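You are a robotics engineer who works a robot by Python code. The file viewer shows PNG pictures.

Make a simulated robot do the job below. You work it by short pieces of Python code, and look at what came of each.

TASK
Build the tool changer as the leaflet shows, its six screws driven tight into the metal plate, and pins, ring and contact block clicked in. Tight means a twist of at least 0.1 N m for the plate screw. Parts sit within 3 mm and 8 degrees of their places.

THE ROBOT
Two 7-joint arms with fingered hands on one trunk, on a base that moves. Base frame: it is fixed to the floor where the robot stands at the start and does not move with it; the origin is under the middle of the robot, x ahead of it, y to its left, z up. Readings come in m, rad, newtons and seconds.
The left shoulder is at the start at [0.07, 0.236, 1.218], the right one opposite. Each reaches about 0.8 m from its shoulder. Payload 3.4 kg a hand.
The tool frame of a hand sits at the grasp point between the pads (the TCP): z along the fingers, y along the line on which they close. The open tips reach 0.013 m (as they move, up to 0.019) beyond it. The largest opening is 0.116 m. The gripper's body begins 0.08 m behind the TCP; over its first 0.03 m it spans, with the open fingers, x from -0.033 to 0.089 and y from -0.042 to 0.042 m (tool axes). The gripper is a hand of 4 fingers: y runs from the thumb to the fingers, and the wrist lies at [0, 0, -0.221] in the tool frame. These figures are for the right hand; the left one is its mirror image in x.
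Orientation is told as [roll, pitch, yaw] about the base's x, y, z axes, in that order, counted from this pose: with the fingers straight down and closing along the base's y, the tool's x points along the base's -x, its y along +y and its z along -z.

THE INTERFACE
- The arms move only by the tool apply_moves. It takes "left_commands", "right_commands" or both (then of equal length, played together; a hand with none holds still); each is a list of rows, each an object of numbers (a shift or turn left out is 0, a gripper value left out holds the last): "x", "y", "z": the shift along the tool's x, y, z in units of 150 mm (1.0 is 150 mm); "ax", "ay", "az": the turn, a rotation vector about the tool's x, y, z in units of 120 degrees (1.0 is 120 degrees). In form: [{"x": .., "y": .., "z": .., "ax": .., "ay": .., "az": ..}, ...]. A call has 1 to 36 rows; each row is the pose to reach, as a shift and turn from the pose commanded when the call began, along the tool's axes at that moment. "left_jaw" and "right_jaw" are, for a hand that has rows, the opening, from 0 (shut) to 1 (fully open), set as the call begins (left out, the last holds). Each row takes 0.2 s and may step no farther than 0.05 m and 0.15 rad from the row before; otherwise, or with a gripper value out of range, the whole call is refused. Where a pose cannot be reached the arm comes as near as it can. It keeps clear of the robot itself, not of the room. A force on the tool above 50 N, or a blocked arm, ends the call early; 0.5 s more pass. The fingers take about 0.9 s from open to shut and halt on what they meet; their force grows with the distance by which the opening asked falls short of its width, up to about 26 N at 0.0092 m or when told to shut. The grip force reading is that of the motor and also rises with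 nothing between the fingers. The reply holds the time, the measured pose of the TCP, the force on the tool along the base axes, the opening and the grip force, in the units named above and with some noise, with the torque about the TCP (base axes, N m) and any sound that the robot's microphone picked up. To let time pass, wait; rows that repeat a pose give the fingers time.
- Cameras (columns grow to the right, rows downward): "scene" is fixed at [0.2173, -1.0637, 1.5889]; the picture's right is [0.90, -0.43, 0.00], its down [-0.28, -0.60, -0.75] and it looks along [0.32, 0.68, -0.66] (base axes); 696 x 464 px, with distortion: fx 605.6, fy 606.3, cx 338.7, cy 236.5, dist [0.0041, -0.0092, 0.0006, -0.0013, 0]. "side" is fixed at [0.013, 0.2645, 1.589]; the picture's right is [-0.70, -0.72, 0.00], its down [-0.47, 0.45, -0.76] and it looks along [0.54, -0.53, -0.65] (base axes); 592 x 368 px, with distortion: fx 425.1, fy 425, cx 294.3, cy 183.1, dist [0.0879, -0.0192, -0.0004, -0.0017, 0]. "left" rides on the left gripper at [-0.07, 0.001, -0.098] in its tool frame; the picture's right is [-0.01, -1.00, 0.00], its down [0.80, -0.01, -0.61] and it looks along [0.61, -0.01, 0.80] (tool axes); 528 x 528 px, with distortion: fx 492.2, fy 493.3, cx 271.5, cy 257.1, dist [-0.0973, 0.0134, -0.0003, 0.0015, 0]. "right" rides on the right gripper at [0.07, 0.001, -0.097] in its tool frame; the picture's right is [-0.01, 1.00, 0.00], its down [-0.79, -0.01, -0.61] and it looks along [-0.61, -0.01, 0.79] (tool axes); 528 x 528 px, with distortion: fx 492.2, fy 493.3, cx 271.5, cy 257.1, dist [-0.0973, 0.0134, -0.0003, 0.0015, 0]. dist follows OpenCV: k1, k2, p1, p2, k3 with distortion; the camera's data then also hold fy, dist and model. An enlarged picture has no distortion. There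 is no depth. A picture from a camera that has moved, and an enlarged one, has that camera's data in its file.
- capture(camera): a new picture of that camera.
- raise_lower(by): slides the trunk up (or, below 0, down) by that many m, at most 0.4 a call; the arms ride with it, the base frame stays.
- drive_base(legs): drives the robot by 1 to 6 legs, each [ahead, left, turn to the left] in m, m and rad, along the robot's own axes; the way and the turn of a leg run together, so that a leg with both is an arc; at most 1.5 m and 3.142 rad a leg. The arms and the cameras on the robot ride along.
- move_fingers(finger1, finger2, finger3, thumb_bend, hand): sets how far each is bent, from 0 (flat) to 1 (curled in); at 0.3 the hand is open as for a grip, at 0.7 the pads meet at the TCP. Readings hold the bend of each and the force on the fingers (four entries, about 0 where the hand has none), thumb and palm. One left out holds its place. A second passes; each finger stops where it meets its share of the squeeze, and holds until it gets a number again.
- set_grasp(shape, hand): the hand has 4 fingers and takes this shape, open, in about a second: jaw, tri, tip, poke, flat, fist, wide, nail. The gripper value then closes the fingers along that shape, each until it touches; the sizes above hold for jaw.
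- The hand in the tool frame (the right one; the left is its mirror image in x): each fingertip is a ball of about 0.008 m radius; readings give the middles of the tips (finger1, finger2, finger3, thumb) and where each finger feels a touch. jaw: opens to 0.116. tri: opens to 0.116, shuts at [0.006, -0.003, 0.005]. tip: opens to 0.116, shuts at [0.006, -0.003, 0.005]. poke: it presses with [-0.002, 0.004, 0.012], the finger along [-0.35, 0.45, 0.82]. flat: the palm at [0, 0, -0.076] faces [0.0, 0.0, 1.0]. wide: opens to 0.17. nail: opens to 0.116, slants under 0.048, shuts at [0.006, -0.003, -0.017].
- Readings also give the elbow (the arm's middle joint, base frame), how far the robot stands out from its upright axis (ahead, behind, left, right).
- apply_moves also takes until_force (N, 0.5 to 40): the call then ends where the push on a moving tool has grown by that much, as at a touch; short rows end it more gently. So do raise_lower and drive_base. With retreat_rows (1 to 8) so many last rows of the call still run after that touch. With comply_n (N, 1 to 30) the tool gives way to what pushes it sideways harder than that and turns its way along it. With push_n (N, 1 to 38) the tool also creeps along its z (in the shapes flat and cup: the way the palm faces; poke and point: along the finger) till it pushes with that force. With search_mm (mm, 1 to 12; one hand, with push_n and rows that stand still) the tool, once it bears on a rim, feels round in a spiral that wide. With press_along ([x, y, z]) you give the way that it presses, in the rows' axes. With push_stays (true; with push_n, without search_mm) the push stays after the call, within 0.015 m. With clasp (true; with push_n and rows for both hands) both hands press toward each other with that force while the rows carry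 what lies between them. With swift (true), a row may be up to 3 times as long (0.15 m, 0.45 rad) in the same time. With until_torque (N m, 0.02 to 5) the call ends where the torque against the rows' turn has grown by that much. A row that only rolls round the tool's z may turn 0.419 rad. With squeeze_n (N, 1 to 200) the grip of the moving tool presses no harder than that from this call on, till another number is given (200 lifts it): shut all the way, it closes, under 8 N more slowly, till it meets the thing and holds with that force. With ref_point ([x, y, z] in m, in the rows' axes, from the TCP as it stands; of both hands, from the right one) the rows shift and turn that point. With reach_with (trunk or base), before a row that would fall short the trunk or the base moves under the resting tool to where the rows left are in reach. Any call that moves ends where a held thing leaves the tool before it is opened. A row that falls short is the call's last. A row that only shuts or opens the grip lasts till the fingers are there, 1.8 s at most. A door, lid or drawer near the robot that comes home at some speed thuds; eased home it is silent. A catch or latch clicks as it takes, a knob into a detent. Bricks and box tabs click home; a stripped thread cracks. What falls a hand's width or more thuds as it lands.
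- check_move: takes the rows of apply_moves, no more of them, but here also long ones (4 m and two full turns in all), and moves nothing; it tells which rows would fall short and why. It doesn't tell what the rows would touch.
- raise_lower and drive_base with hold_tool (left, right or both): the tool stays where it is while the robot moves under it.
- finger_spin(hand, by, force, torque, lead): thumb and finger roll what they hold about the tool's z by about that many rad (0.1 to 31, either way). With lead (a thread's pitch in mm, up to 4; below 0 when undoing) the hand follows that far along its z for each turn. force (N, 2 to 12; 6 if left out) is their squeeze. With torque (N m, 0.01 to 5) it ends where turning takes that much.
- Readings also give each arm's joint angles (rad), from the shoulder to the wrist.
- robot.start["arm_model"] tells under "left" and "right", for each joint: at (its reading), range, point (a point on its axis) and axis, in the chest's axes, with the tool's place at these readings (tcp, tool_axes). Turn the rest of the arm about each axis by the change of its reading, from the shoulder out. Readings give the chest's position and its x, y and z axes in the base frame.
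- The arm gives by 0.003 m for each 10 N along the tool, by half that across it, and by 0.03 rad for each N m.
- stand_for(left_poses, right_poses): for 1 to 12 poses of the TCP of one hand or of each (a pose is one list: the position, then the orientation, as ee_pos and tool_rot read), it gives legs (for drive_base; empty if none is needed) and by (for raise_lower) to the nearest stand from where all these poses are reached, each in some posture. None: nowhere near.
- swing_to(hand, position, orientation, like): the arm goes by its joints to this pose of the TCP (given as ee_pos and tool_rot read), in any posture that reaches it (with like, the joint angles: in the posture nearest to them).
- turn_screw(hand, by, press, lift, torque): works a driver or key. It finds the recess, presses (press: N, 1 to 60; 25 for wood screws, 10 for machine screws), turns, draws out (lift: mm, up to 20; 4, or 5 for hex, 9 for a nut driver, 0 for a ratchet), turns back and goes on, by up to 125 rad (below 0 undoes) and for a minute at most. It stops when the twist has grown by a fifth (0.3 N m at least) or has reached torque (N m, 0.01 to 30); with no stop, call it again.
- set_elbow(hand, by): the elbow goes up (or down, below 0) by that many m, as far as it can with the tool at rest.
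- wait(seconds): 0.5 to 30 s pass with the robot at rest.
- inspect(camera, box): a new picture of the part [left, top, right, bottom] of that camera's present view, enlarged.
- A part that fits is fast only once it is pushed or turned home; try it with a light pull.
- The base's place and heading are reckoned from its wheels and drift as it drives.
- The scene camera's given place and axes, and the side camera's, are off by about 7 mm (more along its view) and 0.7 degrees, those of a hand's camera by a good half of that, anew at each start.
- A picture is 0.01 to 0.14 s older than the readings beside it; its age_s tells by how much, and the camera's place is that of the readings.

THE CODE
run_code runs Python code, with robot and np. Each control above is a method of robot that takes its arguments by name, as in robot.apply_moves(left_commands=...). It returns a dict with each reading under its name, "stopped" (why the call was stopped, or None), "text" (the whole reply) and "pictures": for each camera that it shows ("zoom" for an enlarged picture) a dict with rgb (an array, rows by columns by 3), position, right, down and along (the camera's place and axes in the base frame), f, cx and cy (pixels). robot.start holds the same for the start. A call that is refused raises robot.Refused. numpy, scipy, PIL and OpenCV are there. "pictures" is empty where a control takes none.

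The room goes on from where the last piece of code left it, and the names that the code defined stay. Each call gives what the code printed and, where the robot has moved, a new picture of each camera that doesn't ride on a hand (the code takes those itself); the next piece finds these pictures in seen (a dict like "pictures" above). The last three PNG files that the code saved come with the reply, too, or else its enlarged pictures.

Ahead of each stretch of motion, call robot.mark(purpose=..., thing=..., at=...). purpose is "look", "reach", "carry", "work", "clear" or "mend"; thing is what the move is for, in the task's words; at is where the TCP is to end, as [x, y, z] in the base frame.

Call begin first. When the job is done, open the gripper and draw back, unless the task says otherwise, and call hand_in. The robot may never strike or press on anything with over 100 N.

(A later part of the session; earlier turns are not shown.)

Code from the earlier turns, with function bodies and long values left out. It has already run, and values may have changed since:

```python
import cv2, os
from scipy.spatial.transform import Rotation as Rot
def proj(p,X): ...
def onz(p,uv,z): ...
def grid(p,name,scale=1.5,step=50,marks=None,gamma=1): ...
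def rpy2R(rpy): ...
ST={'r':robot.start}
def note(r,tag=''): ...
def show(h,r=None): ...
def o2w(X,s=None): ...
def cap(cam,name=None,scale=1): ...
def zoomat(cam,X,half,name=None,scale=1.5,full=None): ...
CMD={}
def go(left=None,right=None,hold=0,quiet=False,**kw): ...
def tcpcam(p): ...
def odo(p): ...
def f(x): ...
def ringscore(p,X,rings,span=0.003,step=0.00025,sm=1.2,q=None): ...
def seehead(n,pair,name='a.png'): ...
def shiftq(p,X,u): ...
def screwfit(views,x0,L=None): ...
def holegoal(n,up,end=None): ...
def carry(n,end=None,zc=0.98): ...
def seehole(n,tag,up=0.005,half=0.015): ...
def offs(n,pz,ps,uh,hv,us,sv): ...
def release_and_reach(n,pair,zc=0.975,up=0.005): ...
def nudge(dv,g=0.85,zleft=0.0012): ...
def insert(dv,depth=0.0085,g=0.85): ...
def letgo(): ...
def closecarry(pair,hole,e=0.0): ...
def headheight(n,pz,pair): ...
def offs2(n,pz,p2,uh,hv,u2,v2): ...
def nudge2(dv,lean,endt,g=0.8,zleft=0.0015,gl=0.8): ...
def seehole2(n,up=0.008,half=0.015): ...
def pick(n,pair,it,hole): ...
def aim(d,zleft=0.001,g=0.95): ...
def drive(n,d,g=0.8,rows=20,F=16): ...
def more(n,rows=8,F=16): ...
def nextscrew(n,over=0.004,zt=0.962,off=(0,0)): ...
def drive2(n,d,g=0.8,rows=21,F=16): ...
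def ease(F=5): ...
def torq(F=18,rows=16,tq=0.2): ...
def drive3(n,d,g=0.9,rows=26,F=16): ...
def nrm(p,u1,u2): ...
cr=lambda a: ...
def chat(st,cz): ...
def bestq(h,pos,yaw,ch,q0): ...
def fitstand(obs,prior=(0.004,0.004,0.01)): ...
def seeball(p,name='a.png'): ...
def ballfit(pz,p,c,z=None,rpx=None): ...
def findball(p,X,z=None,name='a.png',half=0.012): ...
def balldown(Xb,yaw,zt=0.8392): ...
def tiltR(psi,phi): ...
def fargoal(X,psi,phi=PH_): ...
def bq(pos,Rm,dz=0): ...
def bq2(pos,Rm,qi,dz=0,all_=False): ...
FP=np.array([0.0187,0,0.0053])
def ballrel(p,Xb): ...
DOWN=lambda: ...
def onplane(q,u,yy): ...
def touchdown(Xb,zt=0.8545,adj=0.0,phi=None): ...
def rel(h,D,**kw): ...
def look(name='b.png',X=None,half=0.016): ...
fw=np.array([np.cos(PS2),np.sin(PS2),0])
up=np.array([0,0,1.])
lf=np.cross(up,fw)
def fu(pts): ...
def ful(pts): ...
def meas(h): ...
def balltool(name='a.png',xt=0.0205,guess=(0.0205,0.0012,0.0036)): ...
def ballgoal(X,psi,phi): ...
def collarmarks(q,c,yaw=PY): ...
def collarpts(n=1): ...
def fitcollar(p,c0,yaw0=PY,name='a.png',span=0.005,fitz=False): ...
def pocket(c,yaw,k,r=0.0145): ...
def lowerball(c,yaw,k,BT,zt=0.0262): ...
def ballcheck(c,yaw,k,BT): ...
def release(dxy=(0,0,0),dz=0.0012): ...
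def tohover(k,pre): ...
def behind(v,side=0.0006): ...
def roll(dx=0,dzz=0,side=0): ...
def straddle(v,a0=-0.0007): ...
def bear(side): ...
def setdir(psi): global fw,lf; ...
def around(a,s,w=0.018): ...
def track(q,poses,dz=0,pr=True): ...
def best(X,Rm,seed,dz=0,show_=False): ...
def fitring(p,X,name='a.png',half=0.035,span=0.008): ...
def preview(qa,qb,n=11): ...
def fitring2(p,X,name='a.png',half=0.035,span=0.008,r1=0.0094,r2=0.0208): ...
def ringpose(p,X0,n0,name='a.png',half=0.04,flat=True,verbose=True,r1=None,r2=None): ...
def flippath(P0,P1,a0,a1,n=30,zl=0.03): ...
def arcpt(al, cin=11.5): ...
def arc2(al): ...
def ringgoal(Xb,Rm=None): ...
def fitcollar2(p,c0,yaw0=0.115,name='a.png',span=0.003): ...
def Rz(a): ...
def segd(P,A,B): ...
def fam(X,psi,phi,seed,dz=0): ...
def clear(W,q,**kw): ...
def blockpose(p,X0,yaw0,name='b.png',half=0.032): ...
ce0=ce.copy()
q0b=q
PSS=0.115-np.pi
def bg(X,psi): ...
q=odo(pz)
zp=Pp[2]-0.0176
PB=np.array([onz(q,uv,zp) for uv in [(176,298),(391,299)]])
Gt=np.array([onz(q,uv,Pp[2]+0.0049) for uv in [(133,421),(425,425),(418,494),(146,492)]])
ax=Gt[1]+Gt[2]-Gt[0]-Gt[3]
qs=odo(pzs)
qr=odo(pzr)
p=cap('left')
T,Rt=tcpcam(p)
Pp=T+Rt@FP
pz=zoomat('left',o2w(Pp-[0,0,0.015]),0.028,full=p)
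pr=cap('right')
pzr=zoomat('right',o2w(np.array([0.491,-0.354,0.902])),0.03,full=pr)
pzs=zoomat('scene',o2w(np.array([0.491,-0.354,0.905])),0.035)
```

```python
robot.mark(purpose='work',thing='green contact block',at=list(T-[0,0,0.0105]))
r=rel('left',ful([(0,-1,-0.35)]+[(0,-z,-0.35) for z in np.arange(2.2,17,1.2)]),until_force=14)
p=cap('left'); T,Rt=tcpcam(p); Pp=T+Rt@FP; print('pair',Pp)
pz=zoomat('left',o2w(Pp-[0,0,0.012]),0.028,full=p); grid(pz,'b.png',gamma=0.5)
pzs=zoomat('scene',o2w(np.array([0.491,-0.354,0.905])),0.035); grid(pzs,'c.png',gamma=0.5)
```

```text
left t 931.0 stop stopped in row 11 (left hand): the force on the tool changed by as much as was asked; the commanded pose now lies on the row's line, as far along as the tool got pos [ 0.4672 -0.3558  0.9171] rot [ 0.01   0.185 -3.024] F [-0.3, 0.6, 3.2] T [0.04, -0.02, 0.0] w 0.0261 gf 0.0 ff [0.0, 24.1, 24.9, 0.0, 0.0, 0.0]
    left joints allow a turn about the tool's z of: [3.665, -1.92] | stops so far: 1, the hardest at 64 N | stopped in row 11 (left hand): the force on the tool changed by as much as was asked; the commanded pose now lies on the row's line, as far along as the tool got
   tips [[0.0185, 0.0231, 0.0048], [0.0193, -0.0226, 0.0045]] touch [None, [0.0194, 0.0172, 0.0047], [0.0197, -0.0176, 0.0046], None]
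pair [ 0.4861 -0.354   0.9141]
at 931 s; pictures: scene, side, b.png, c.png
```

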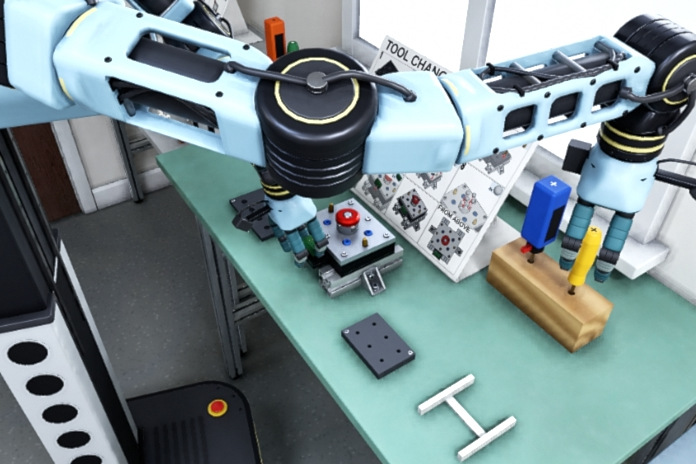

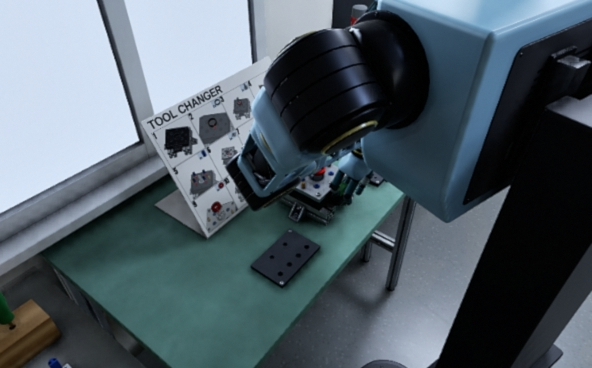

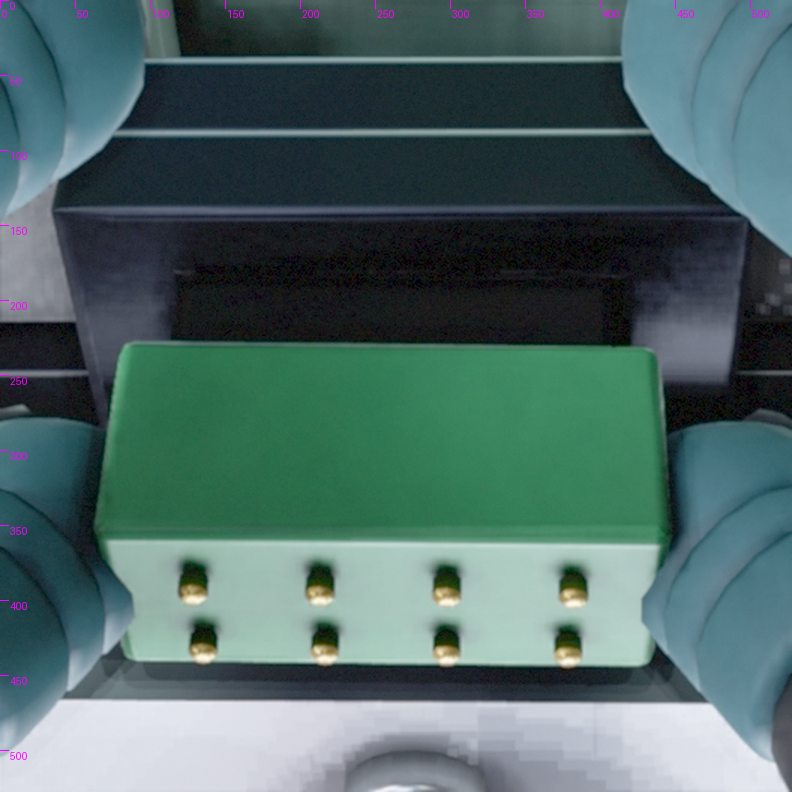

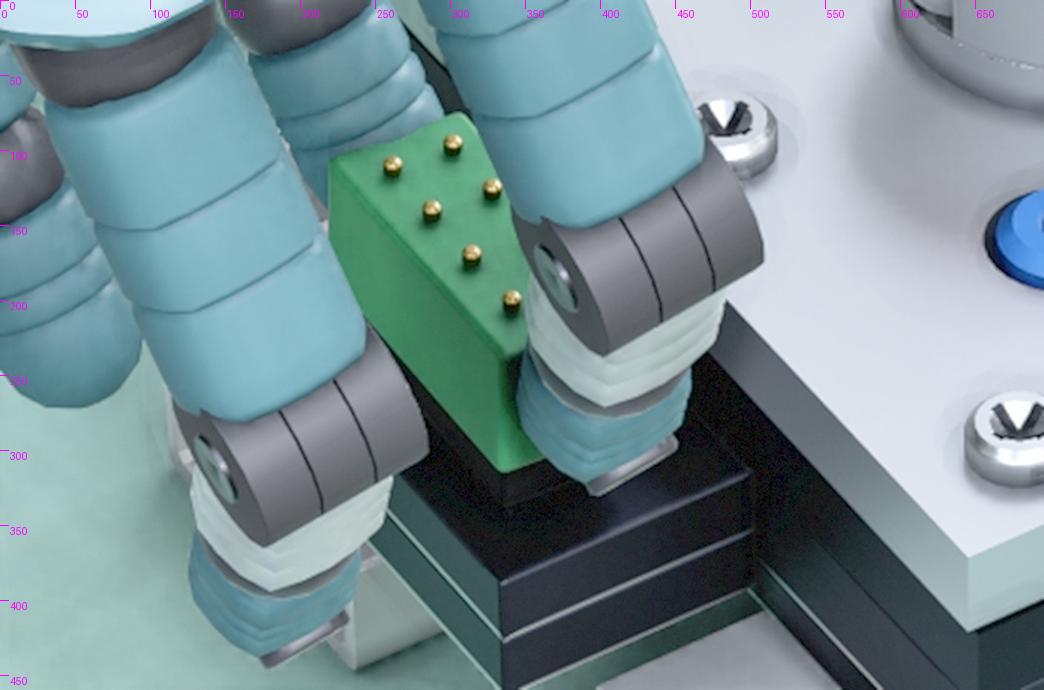

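```python
pz=zoomat('left',o2w(Pp-[0,0,0.017]+fw*0.005),0.02,full=p); 
def boost(pz,name,hi=70,marks=None):
    d=dict(pz); d['rgb']=np.clip(cv2.GaussianBlur(pz['rgb'].astype(np.float32),(0,0),1.0)*255/hi,0,255).astype(np.uint8); grid(d,name,gamma=0.8,marks=marks)
boost(pz,'b.png')
pr=cap('right'); pzr=zoomat('right',o2w(np.array([0.491,-0.361,0.900])),0.02,full=pr); boost(pzr,'a.png')
pzs=zoomat('scene',o2w(np.array([0.488,-0.364,0.900])),0.02); boost(pzs,'c.png')
```

```text
at 931 s; pictures: b.png, a.png, c.png
```

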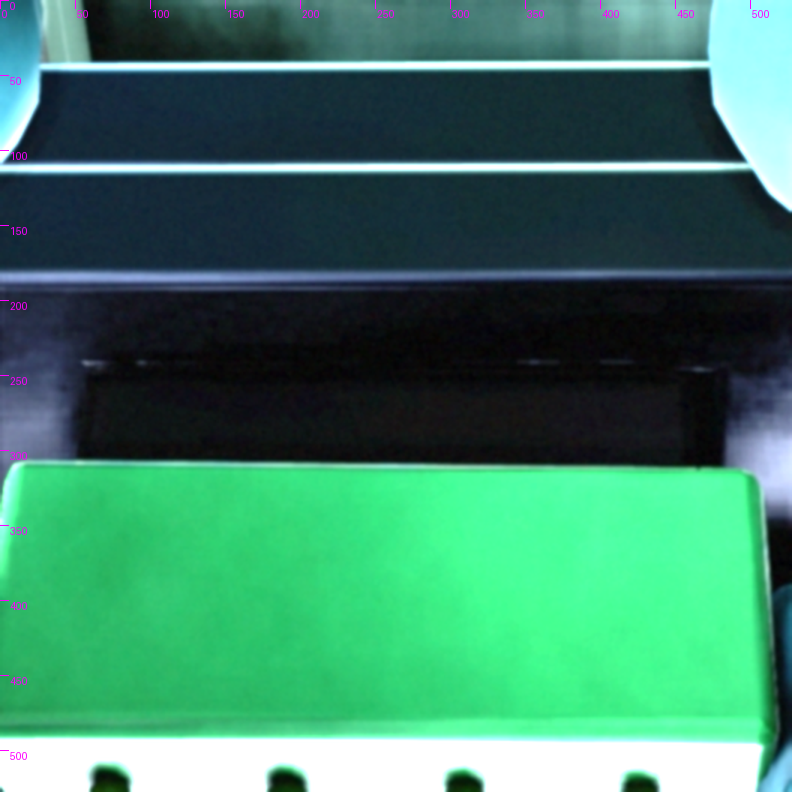

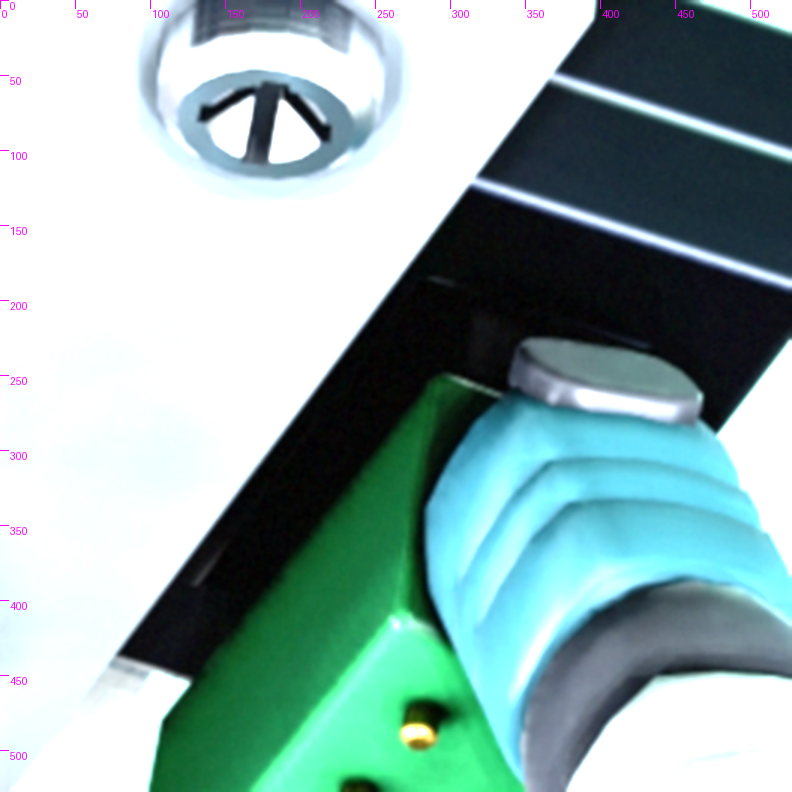

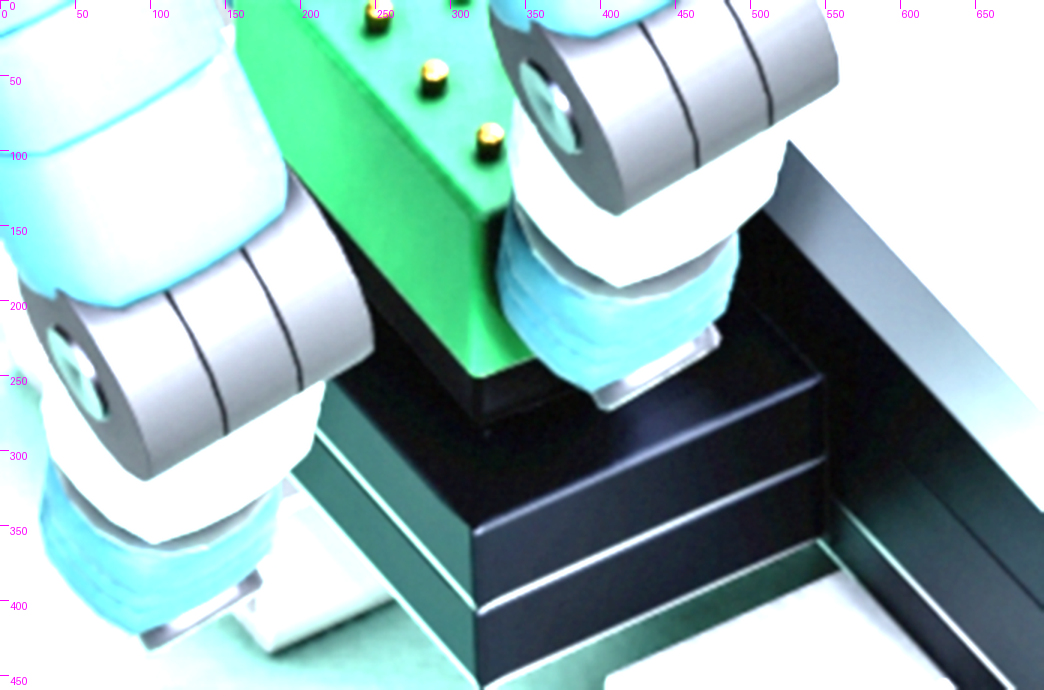

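```python
pzb,qq,ce=blockpose(p,T+Rt@FP+[0,0,0.0045],PSS,'a.png'); print(np.round(ce,1))
a_=ce[np.argsort(ce[:,1])][:8]; print('rows',a_[:4,1].mean(),a_[4:,1].mean(),a_[4:,1].mean()-a_[:4,1].mean())
# model: contacts in the tool frame from the pick picture, then pivot about the pair's axis
Z=np.array([onz(q0b,u,0.8645) for u in ce0]); print(np.round(Z,4))
Zl=np.c_[(Z-[0.7713,0.1241,0.8571])@np.array([np.cos(-2.374),np.sin(-2.374),0]),(Z-[0.7713,0.1241,0.8571])@np.array([-np.sin(-2.374),np.cos(-2.374),0]),Z[:,2]-0.8571]
for lean in (0,1,2,3,4,5):
    Y=Pp+(Zl@np.array([fw,lf,up]))@Rot.from_rotvec(-lf*np.radians(lean)).as_matrix().T; U=proj(qq,Y); print(lean,U[:4,1].mean().round(1),U[4:,1].mean().round(1),(U[4:,1].mean()-U[:4,1].mean()).round(2))
```

```text
[[153.5 320.7]
 [223.5 321.4]
 [294.  322.2]
 [364.7 322.8]
 [158.7 353.2]
 [226.7 353.9]
 [294.4 354.8]
 [362.  355.2]]
rows 321.772746784383 354.28958919920206 32.51684241481905
[[0.7777 0.1125 0.8645]
 [0.7721 0.1184 0.8645]
 [0.7666 0.1241 0.8645]
 [0.761  0.13   0.8645]
 [0.7828 0.1174 0.8645]
 [0.7772 0.1233 0.8645]
 [0.7717 0.1291 0.8645]
 [0.766  0.1349 0.8645]]
0 318.1 353.1 34.94
1 319.2 353.2 34.01
2 320.3 353.3 33.07
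3 321.3 353.5 32.12
4 322.4 353.5 31.17
5 323.4 353.6 30.2
at 931 s; pictures: a.png
```

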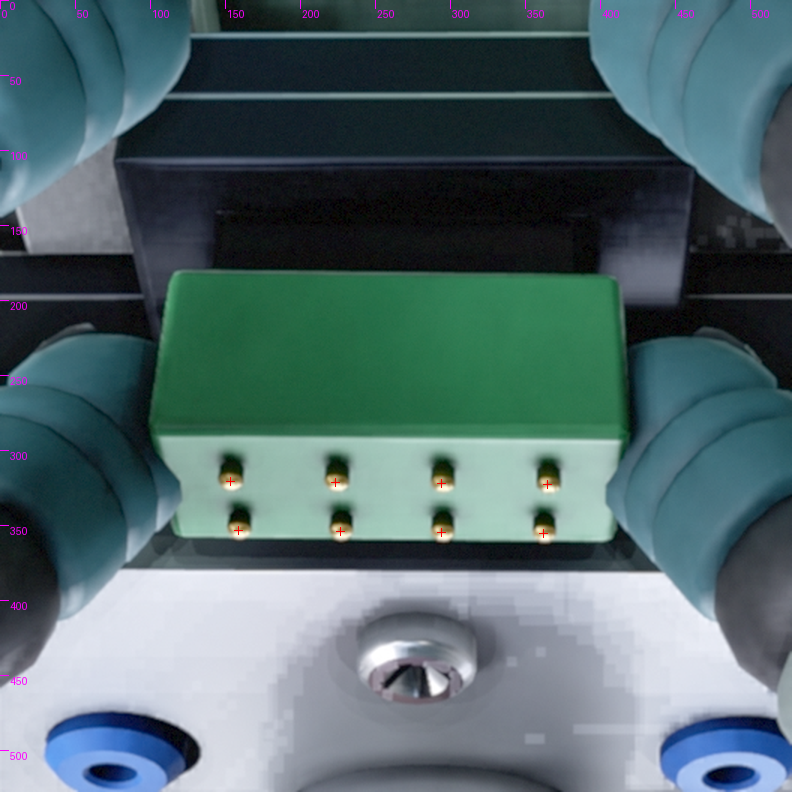

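```python
ps_=[cap('left') for _ in range(4)]; Ts=[tcpcam(x) for x in ps_]; T=np.mean([t[0] for t in Ts],0); Rt=Rot.from_matrix([t[1] for t in Ts]).mean().as_matrix()
def reltool(steps,**kw):
    """steps: (fwd,up,left mm, pitch deg about lf through the far pair)"""
    Rr=rpy2R(ST['r']['left_tool_rot']); rows=[]
    for a,b,c_,g in steps:
        Rd=Rot.from_rotvec(lf*np.radians(g)); d=(a*fw+b*up+c_*lf)*1e-3+Rr@FP-Rd.apply(Rr@FP)
        rows.append(dict(zip(['x','y','z','ax','ay','az'],[float(v) for v in (*(Rr.T@d/0.15),*(Rr.T@Rd.as_rotvec()/np.radians(120)))])))
    r=note(robot.apply_moves(left_commands=rows,**kw)); CMD['left']=None; show('left'); return r
print('bottom moves',Rot.from_rotvec(lf*np.radians(2.6)).apply([0,0,-17.6])@fw)
robot.mark(purpose='mend',thing='green contact block',at=list(T+ful([(-0.3,2,-0.9)])[0]))
r=reltool([(0,1.2,0,0),(-0.1,2.2,-0.4,1.2),(-0.3,2.2,-0.9,2.8)])
p=cap('left'); T,Rt=tcpcam(p); Pp=T+Rt@FP; print('pair',Pp)
pz=zoomat('left',o2w(Pp-[0,0,0.017]+fw*0.005),0.022,full=p); boost(pz,'b.png',90)
pr=cap('right'); pzr=zoomat('right',o2w(np.array([0.491,-0.361,0.900])),0.02,full=pr); boost(pzr,'a.png')
pzs=zoomat('scene',o2w(np.array([0.488,-0.364,0.900])),0.02); boost(pzs,'c.png')
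```

```text
bottom moves -0.7983885910748665
left t 932.1 stop None pos [ 0.4667 -0.354   0.9181] rot [ 0.01   0.224 -3.025] F [0.1, 0.1, -0.4] T [-0.01, 0.01, 0.01] w 0.0261 gf 0.1 ff [0.1, 24.3, 24.2, 0.0, 0.0, 0.0]
    left joints allow a turn about the tool's z of: [3.665, -2.094] | stops so far: 1, the hardest at 64 N
pair [ 0.4859 -0.3525  0.9153]
at 932 s; pictures: scene, side, b.png, a.png, c.png
```

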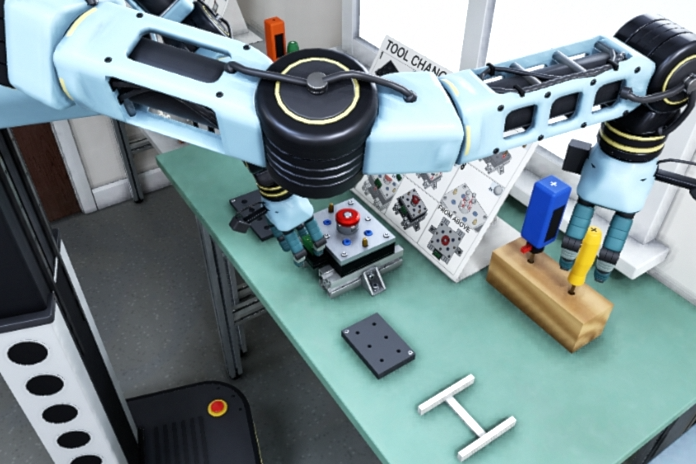

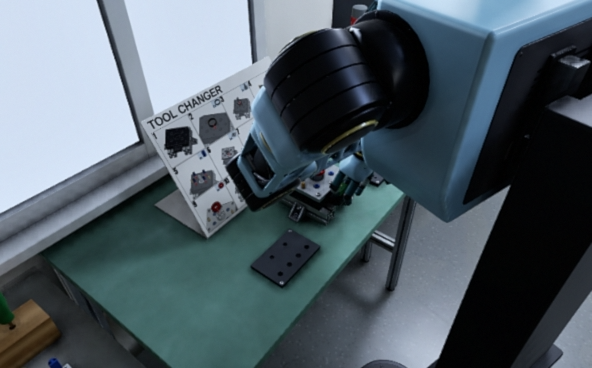

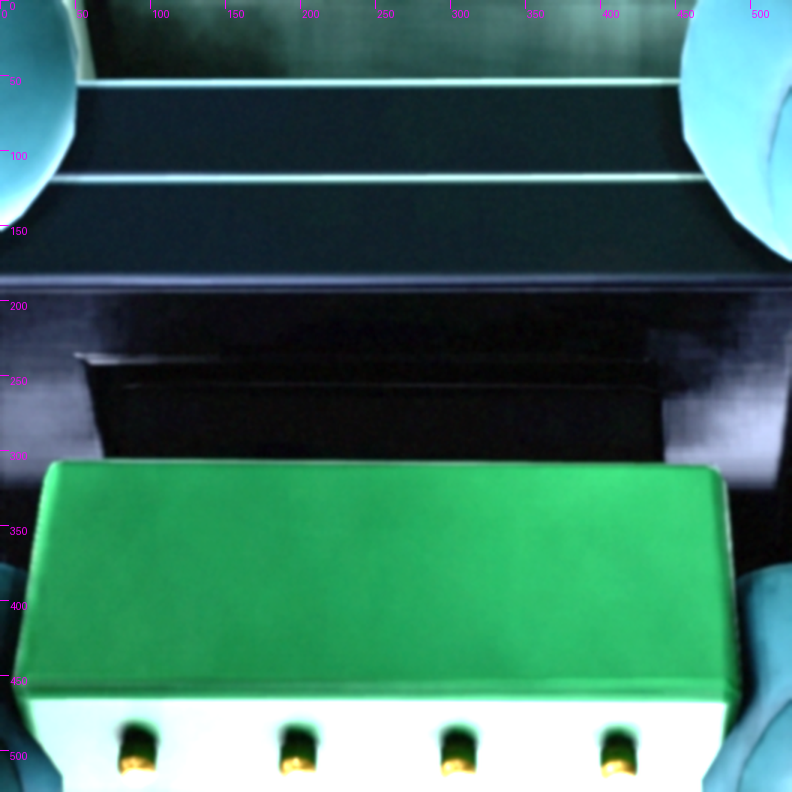

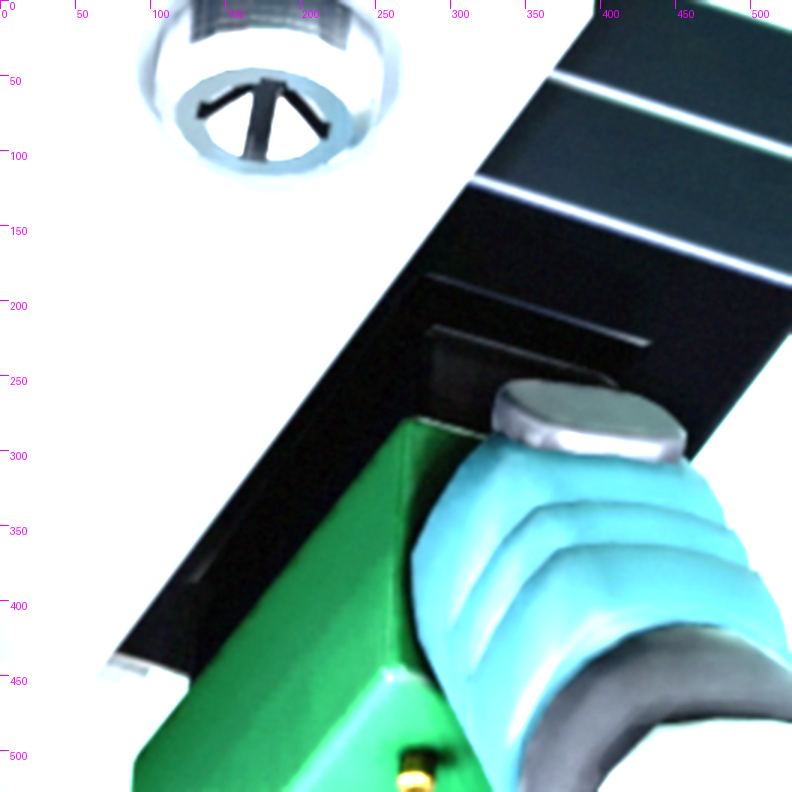

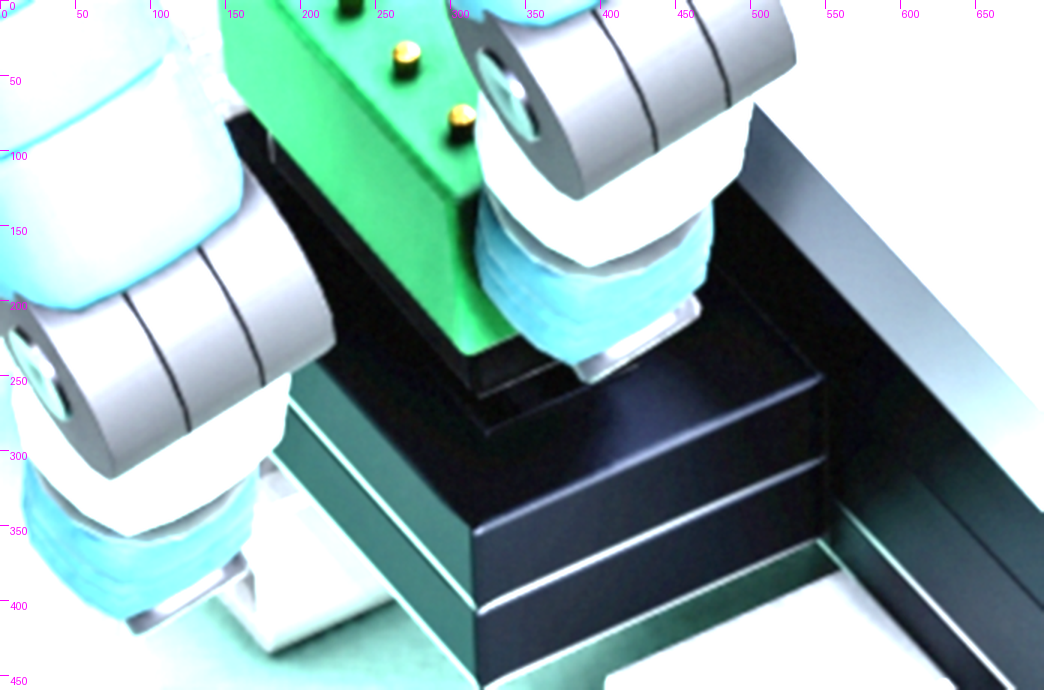

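```python
from scipy.optimize import least_squares
ql,qr,qs=odo(pz),odo(pzr),odo(pzs)
def solve(obs):
    # obs: (cam, socket px, plug px, nominal plug-minus-socket offset (fwd,left) mm, axes used)
    def res(x):
        o=[]
        for qq,us,up_,(a,b),use in obs:
            Sx=onz(qq,us,0.8975); Y=Sx+((x[0]+a)*fw+(x[1]+b)*lf+x[2]*up)*1e-3
            sc_=qq['f']/((Sx-np.array(qq['position']))@np.array(qq['along']))*1e-3
            o+=list(((proj(qq,Y)[0]-np.array(up_))/sc_)[use])
        return np.array(o)
    s_=least_squares(res,[0,0,2]); print('fwd,left,up',np.round(s_.x,2),'res mm',np.round(s_.fun,2)); return s_.x
x=solve([(qr,(359.5,205.5),(349.5,236.5),(0,-1.4),[0,1]),(qs,(324,289),(319,265),(-1.4,-1.4),[0,1]),(ql,(246,237),(258,257),(-1.4,0),[0,1])])
print(np.linalg.norm(onz(qr,(286,182),0.8975)-onz(qr,(433,229),0.8975)),np.linalg.norm(onz(qr,(287,217),0.899)-onz(qr,(412,256),0.899)),np.linalg.norm(onz(qr,(286,182),0.8975)-onz(qr,(128,388),0.8975)))
```

```text
fwd,left,up [ 0.45 -1.04  1.24] res mm [ 0.06  0.03  0.11 -0.07  0.03 -0.09]
0.012755530399321386 0.010801080010912314 0.03119004466407873
at 932 s; pictures: none, as the robot has not moved
```

```python
x=solve([(qr,(359.5,205.5),(349.5,236.5),(0,-1.2),[0,1]),(qs,(324,289),(319,265),(-1.0,-1.2),[0,1]),(ql,(246,237),(258,257),(-1.0,0),[0,1])])
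robot.mark(purpose='work',thing='green contact block',at=list(T-[0,0,0.008]))
a,b=-x[0],-x[1]*0.9
r=reltool([(a*0.7,0,b*0.7,0),(a,-0.2,b,0)]+[(a,-z,b,0) for z in np.arange(0.8,7.5,0.8)],until_force=5)
p=cap('left'); T,Rt=tcpcam(p); Pp=T+Rt@FP; print('pair',Pp)
pz=zoomat('left',o2w(np.array([0.481,-0.353,0.8985])),0.022,full=p); boost(pz,'b.png',90)
pr=cap('right'); pzr=zoomat('right',o2w(np.array([0.491,-0.361,0.900])),0.02,full=pr); boost(pzr,'a.png')
pzs=zoomat('scene',o2w(np.array([0.488,-0.364,0.900])),0.02); boost(pzs,'c.png')
```

```text
fwd,left,up [ 0.27 -1.01  1.47] res mm [-0.03  0.04  0.03 -0.02 -0.03 -0.07]
left t 934.5 stop None pos [ 0.4666 -0.3553  0.9124] rot [ 0.009  0.224 -3.022] F [0.2, 2.7, 1.1] T [0.07, -0.05, 0.03] w 0.0261 gf 0.1 ff [0.0, 23.0, 25.8, 0.1, 0.0, 0.1]
    left joints allow a turn about the tool's z of: [3.665, -1.92] | stops so far: 1, the hardest at 64 N
pair [ 0.4852 -0.3529  0.9105]
at 935 s; pictures: scene, side, b.png, a.png, c.png
```

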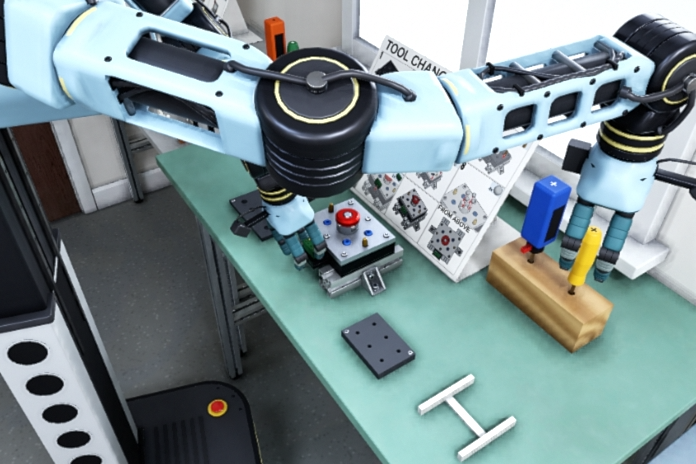

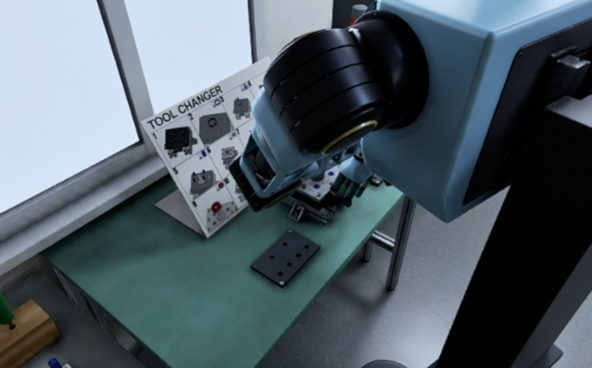

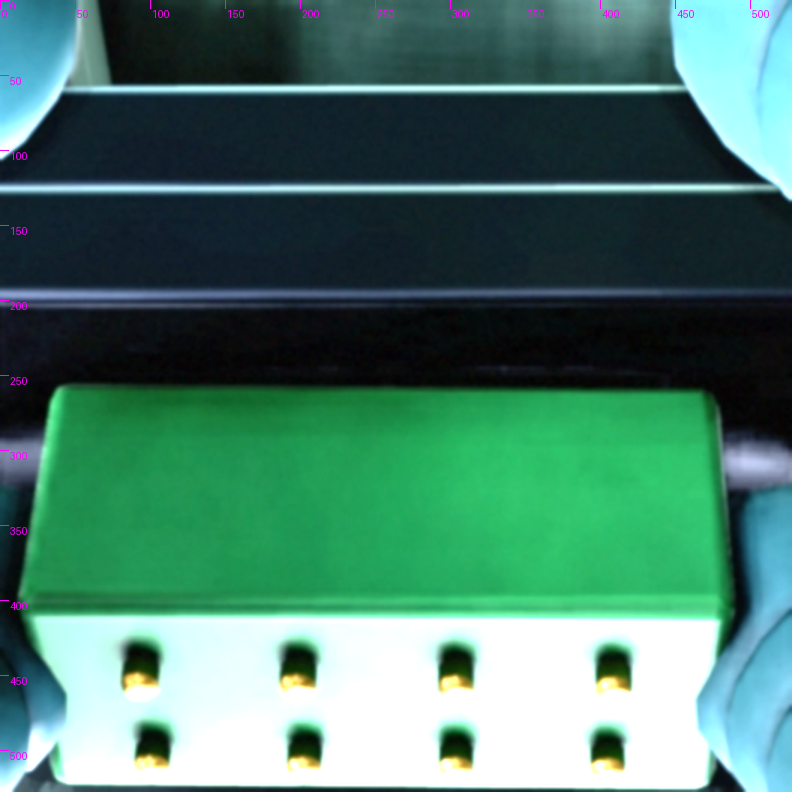

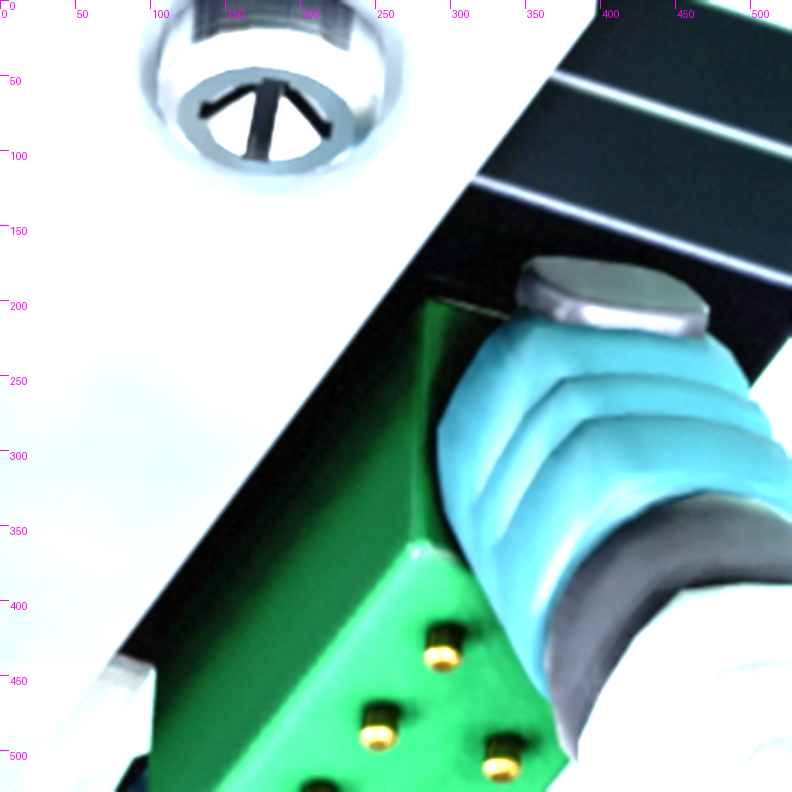

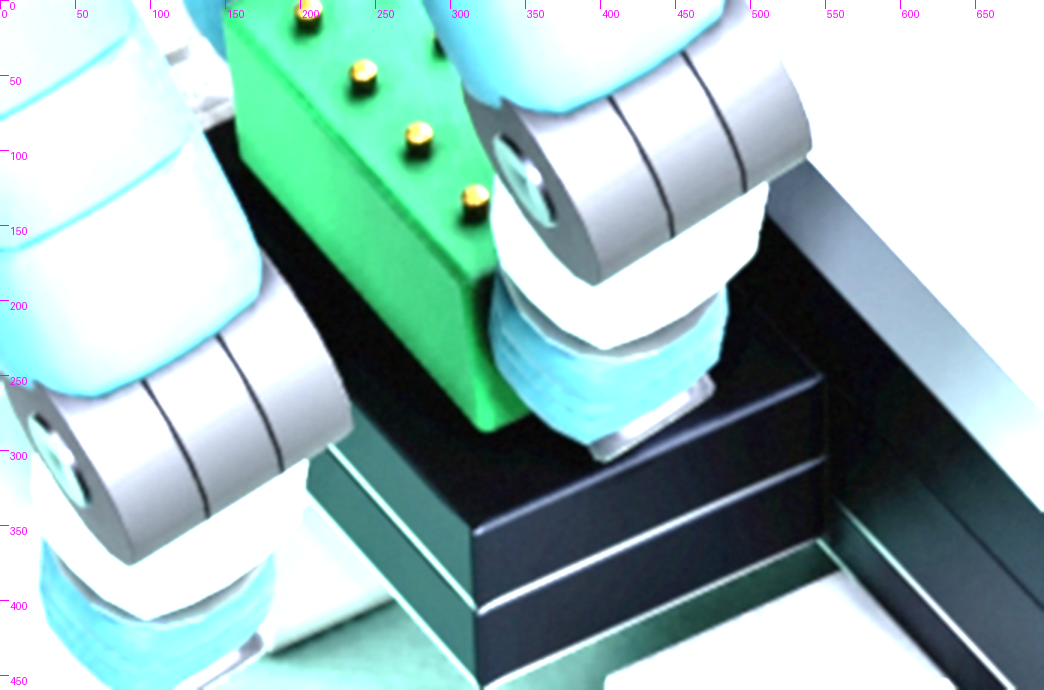

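```python
r=reltool([(0,-0.6,-0.4,0)]+[(0,-z,-0.4,0) for z in np.arange(1.6,13,1.0)],until_force=18)
p=cap('left'); T,Rt=tcpcam(p); Pp=T+Rt@FP; print('pair',Pp)
pz=zoomat('left',o2w(np.array([0.481,-0.353,0.8985])),0.026,full=p); boost(pz,'b.png',110)
pr=cap('right'); pzr=zoomat('right',o2w(np.array([0.491,-0.361,0.900])),0.02,full=pr); boost(pzr,'a.png')
pzs=zoomat('scene',o2w(np.array([0.488,-0.364,0.900])),0.02); boost(pzs,'c.png')
```

```text
left t 937.5 stop stopped in row 13 (left hand): the force on the tool changed by as much as was asked; the commanded pose now lies on the row's line, as far along as the tool got pos [ 0.4673 -0.3546  0.9088] rot [ 0.006  0.232 -3.021] F [1.1, 3.1, 4.6] T [0.06, -0.09, 0.09] w 0.0269 gf 0.1 ff [0.1, 23.9, 26.5, 0.1, 0.0, 0.0]
    left joints allow a turn about the tool's z of: [3.665, -1.92] | heard: snap | stops so far: 1, the hardest at 64 N | stopped in row 13 (left hand): the force on the tool changed by as much as was asked; the commanded pose now lies on the row's line, as far along as the tool got
pair [ 0.4867 -0.352   0.9071]
at 938 s; pictures: scene, side, b.png, a.png, c.png
```

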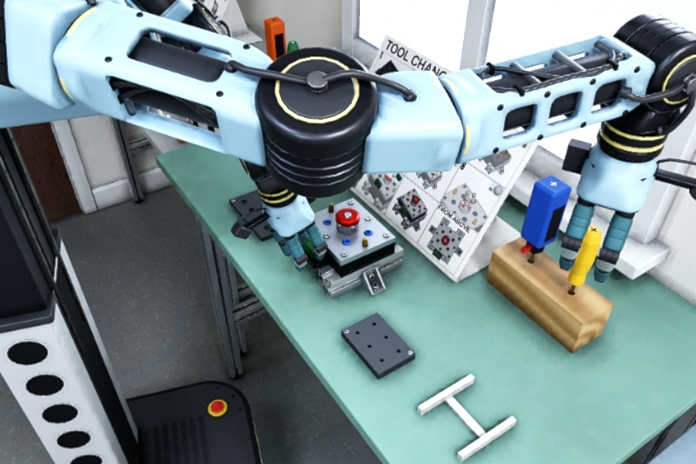

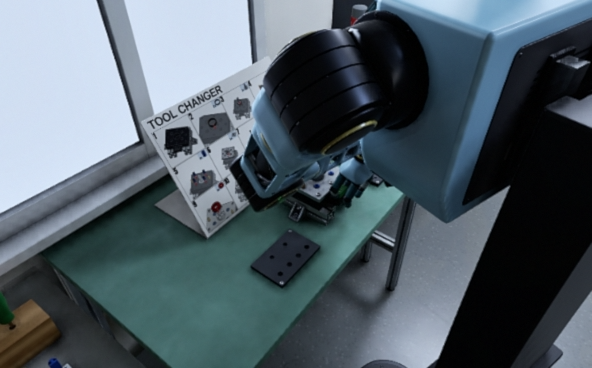

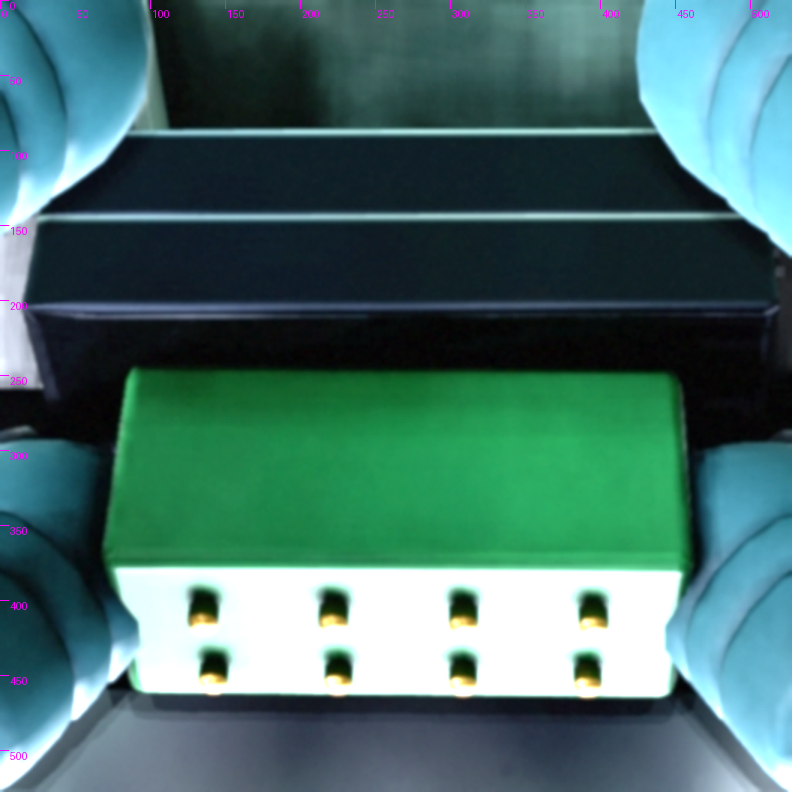

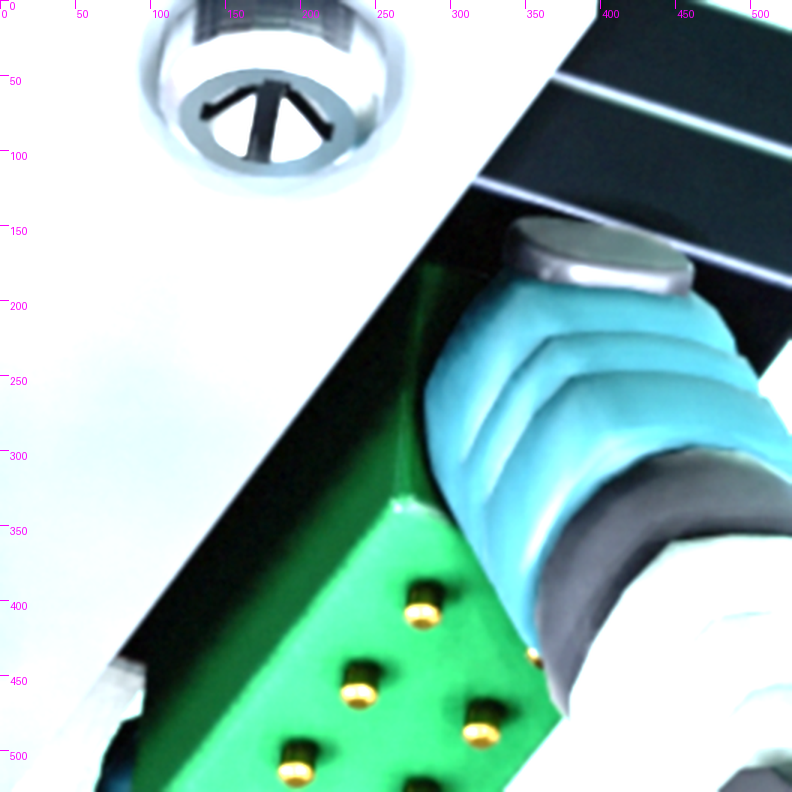

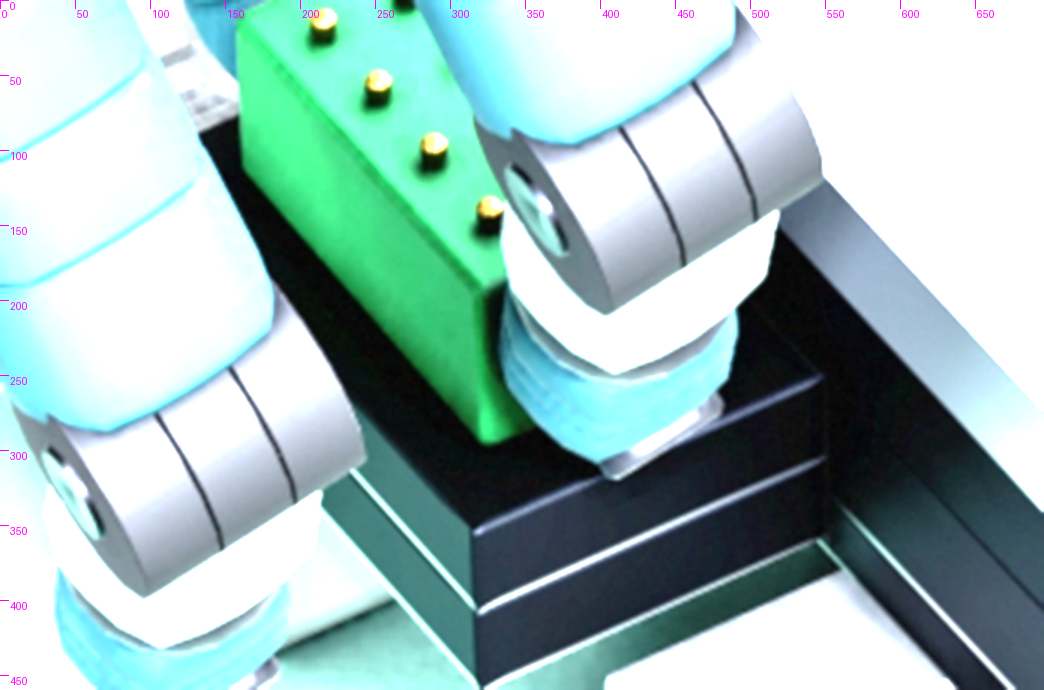

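```python
g0=zoomat('scene',o2w(np.array([0.488,-0.364,0.900])),0.02)
robot.mark(purpose='work',thing='green contact block',at=list(T+[0,0,0.002]))
r=reltool([(0,1,-0.3,0),(0,2,-0.4,0),(0,3,-0.4,0),(0,3.6,-0.4,0),(0,3.6,-0.4,0),(0,3.6,-0.4,0)]); print(r['left_mean force'])
pzs=zoomat('scene',o2w(np.array([0.488,-0.364,0.900])),0.02); boost(pzs,'c.png')
def gcorner(pz):
    im=pz['rgb'].astype(int); m=(im[...,1]>im[...,0]+18)&(im[...,1]>im[...,2]+10); m[:, :290]=0; m[:,345:]=0; m[320:]=0; return np.nonzero(m.sum(1)>4)[0].max()
print(gcorner(g0),gcorner(pzs))
```

```text
left t 938.8 stop None pos [ 0.4672 -0.3543  0.9098] rot [ 0.007  0.216 -3.028] F [3.2, -1.0, -3.4] T [-0.01, 0.06, 0.01] w 0.0265 gf 0.1 ff [0.0, 23.2, 23.2, 0.0, 0.1, 0.1]
    left joints allow a turn about the tool's z of: [3.665, -1.92] | stops so far: 1, the hardest at 64 N
[2.55, -0.07, -2.61]
295 295
at 939 s; pictures: scene, side, c.png
```

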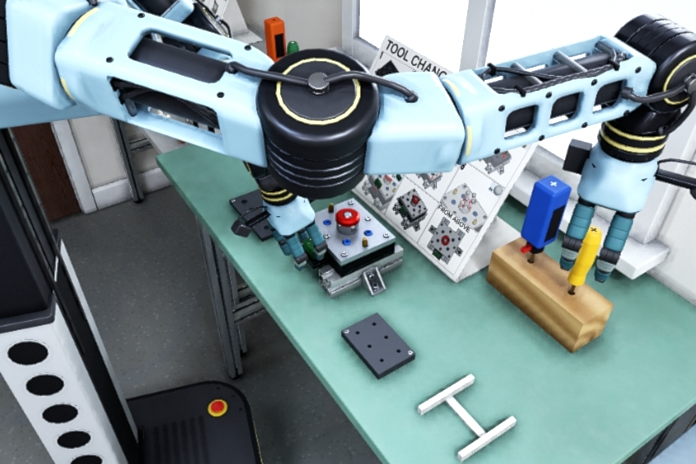

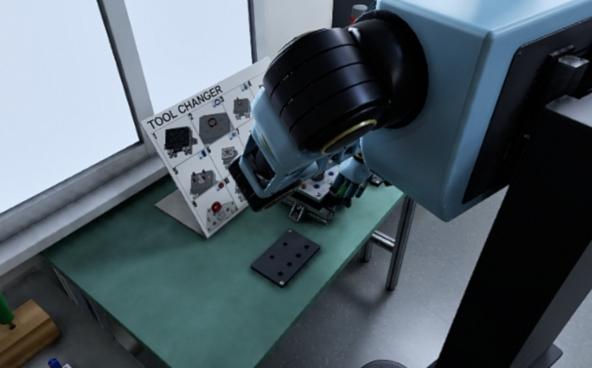

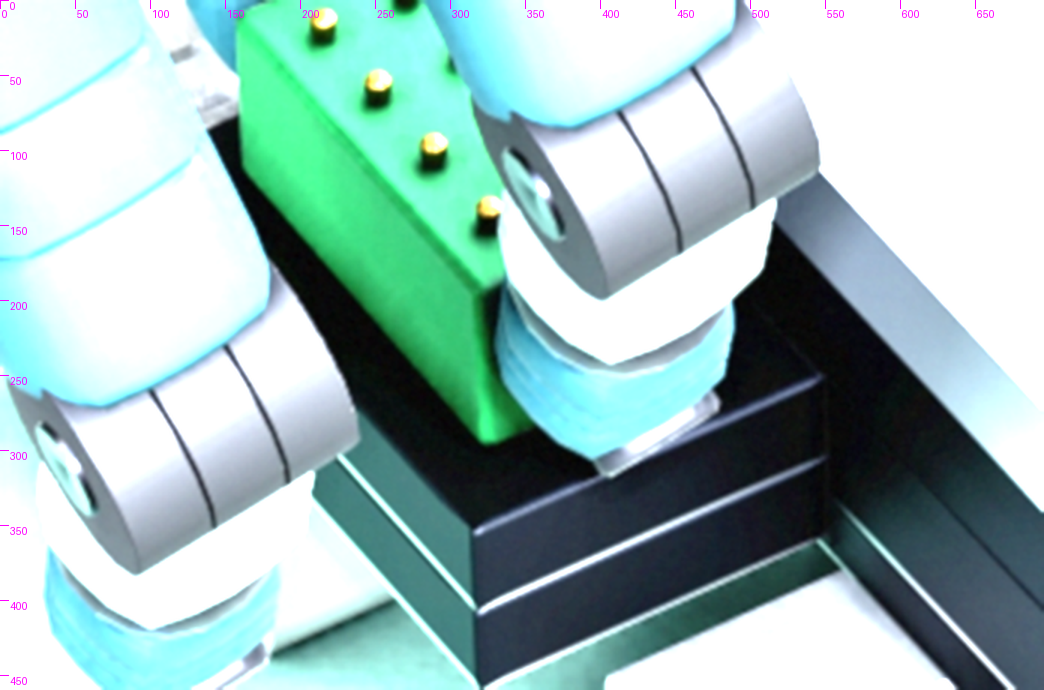

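```python
p=cap('left'); T,Rt=tcpcam(p)
Tend=np.array([0.45,-0.31,1.05])
robot.mark(purpose='clear',thing='green contact block',at=list(Tend))
r=rel('left',ful([(0,-1,0),(0,-1,0),(0,-1,0),(0.5,2,0),(1,9,0),(2,20,0)]),left_jaw=0.46,squeeze_n=200)
p=cap('left'); T,Rt=tcpcam(p); CMD['left']=(T,Rt)
r=go(left=[(T+[-0.005,0.003,0.04],Rt),(Tend,tiltR(PSS,np.radians(-15)))],v=0.035,w=0.08,rad=0.03,left_jaw=0.8)
p=cap('left'); grid(p,'a.png',gamma=0.8)
grid(zoomat('scene',o2w(np.array([0.545,-0.345,0.91])),0.07),'b.png',gamma=0.75)
grid(zoomat('right',o2w(np.array([0.545,-0.345,0.915])),0.085),'c.png',gamma=0.75)
```

```text
left t 940.6 stop None pos [ 0.4651 -0.3541  0.9289] rot [ 0.007  0.218 -3.03 ] F [-0.4, 0.0, -0.2] T [0.04, -0.02, 0.01] w 0.0509 gf 0.0 ff [0.0, 0.0, 0.1, 0.1, 0.0, 0.0]
    left joints allow a turn about the tool's z of: [3.665, -2.094] | stops so far: 1, the hardest at 64 N
   tips [[0.0192, 0.0315, 0.0045], [0.0181, -0.0327, 0.0043]] touch None
left t 942.4 stop None pos [ 0.4513 -0.31    1.0505] rot [ 0.005  0.264 -3.029] F [0.6, 0.2, -0.5] T [0.05, 0.0, -0.03] w 0.0931 gf 0.0 ff [0.1, 0.0, 0.1, 0.0, 0.0, 0.0]
    left joints allow a turn about the tool's z of: [3.84, -2.793] | stops so far: 1, the hardest at 64 N
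    err mm [1.3 0.  0.5] mrad [-4.5 -2.7 -3.7] q [0.74, 0.157, -1.405, 2.005, 0.529, -1.955, 0.262] elb [0.441, -0.0226, 1.19] chest z 1.3906
at 942 s; pictures: scene, side, a.png, b.png, c.png
```

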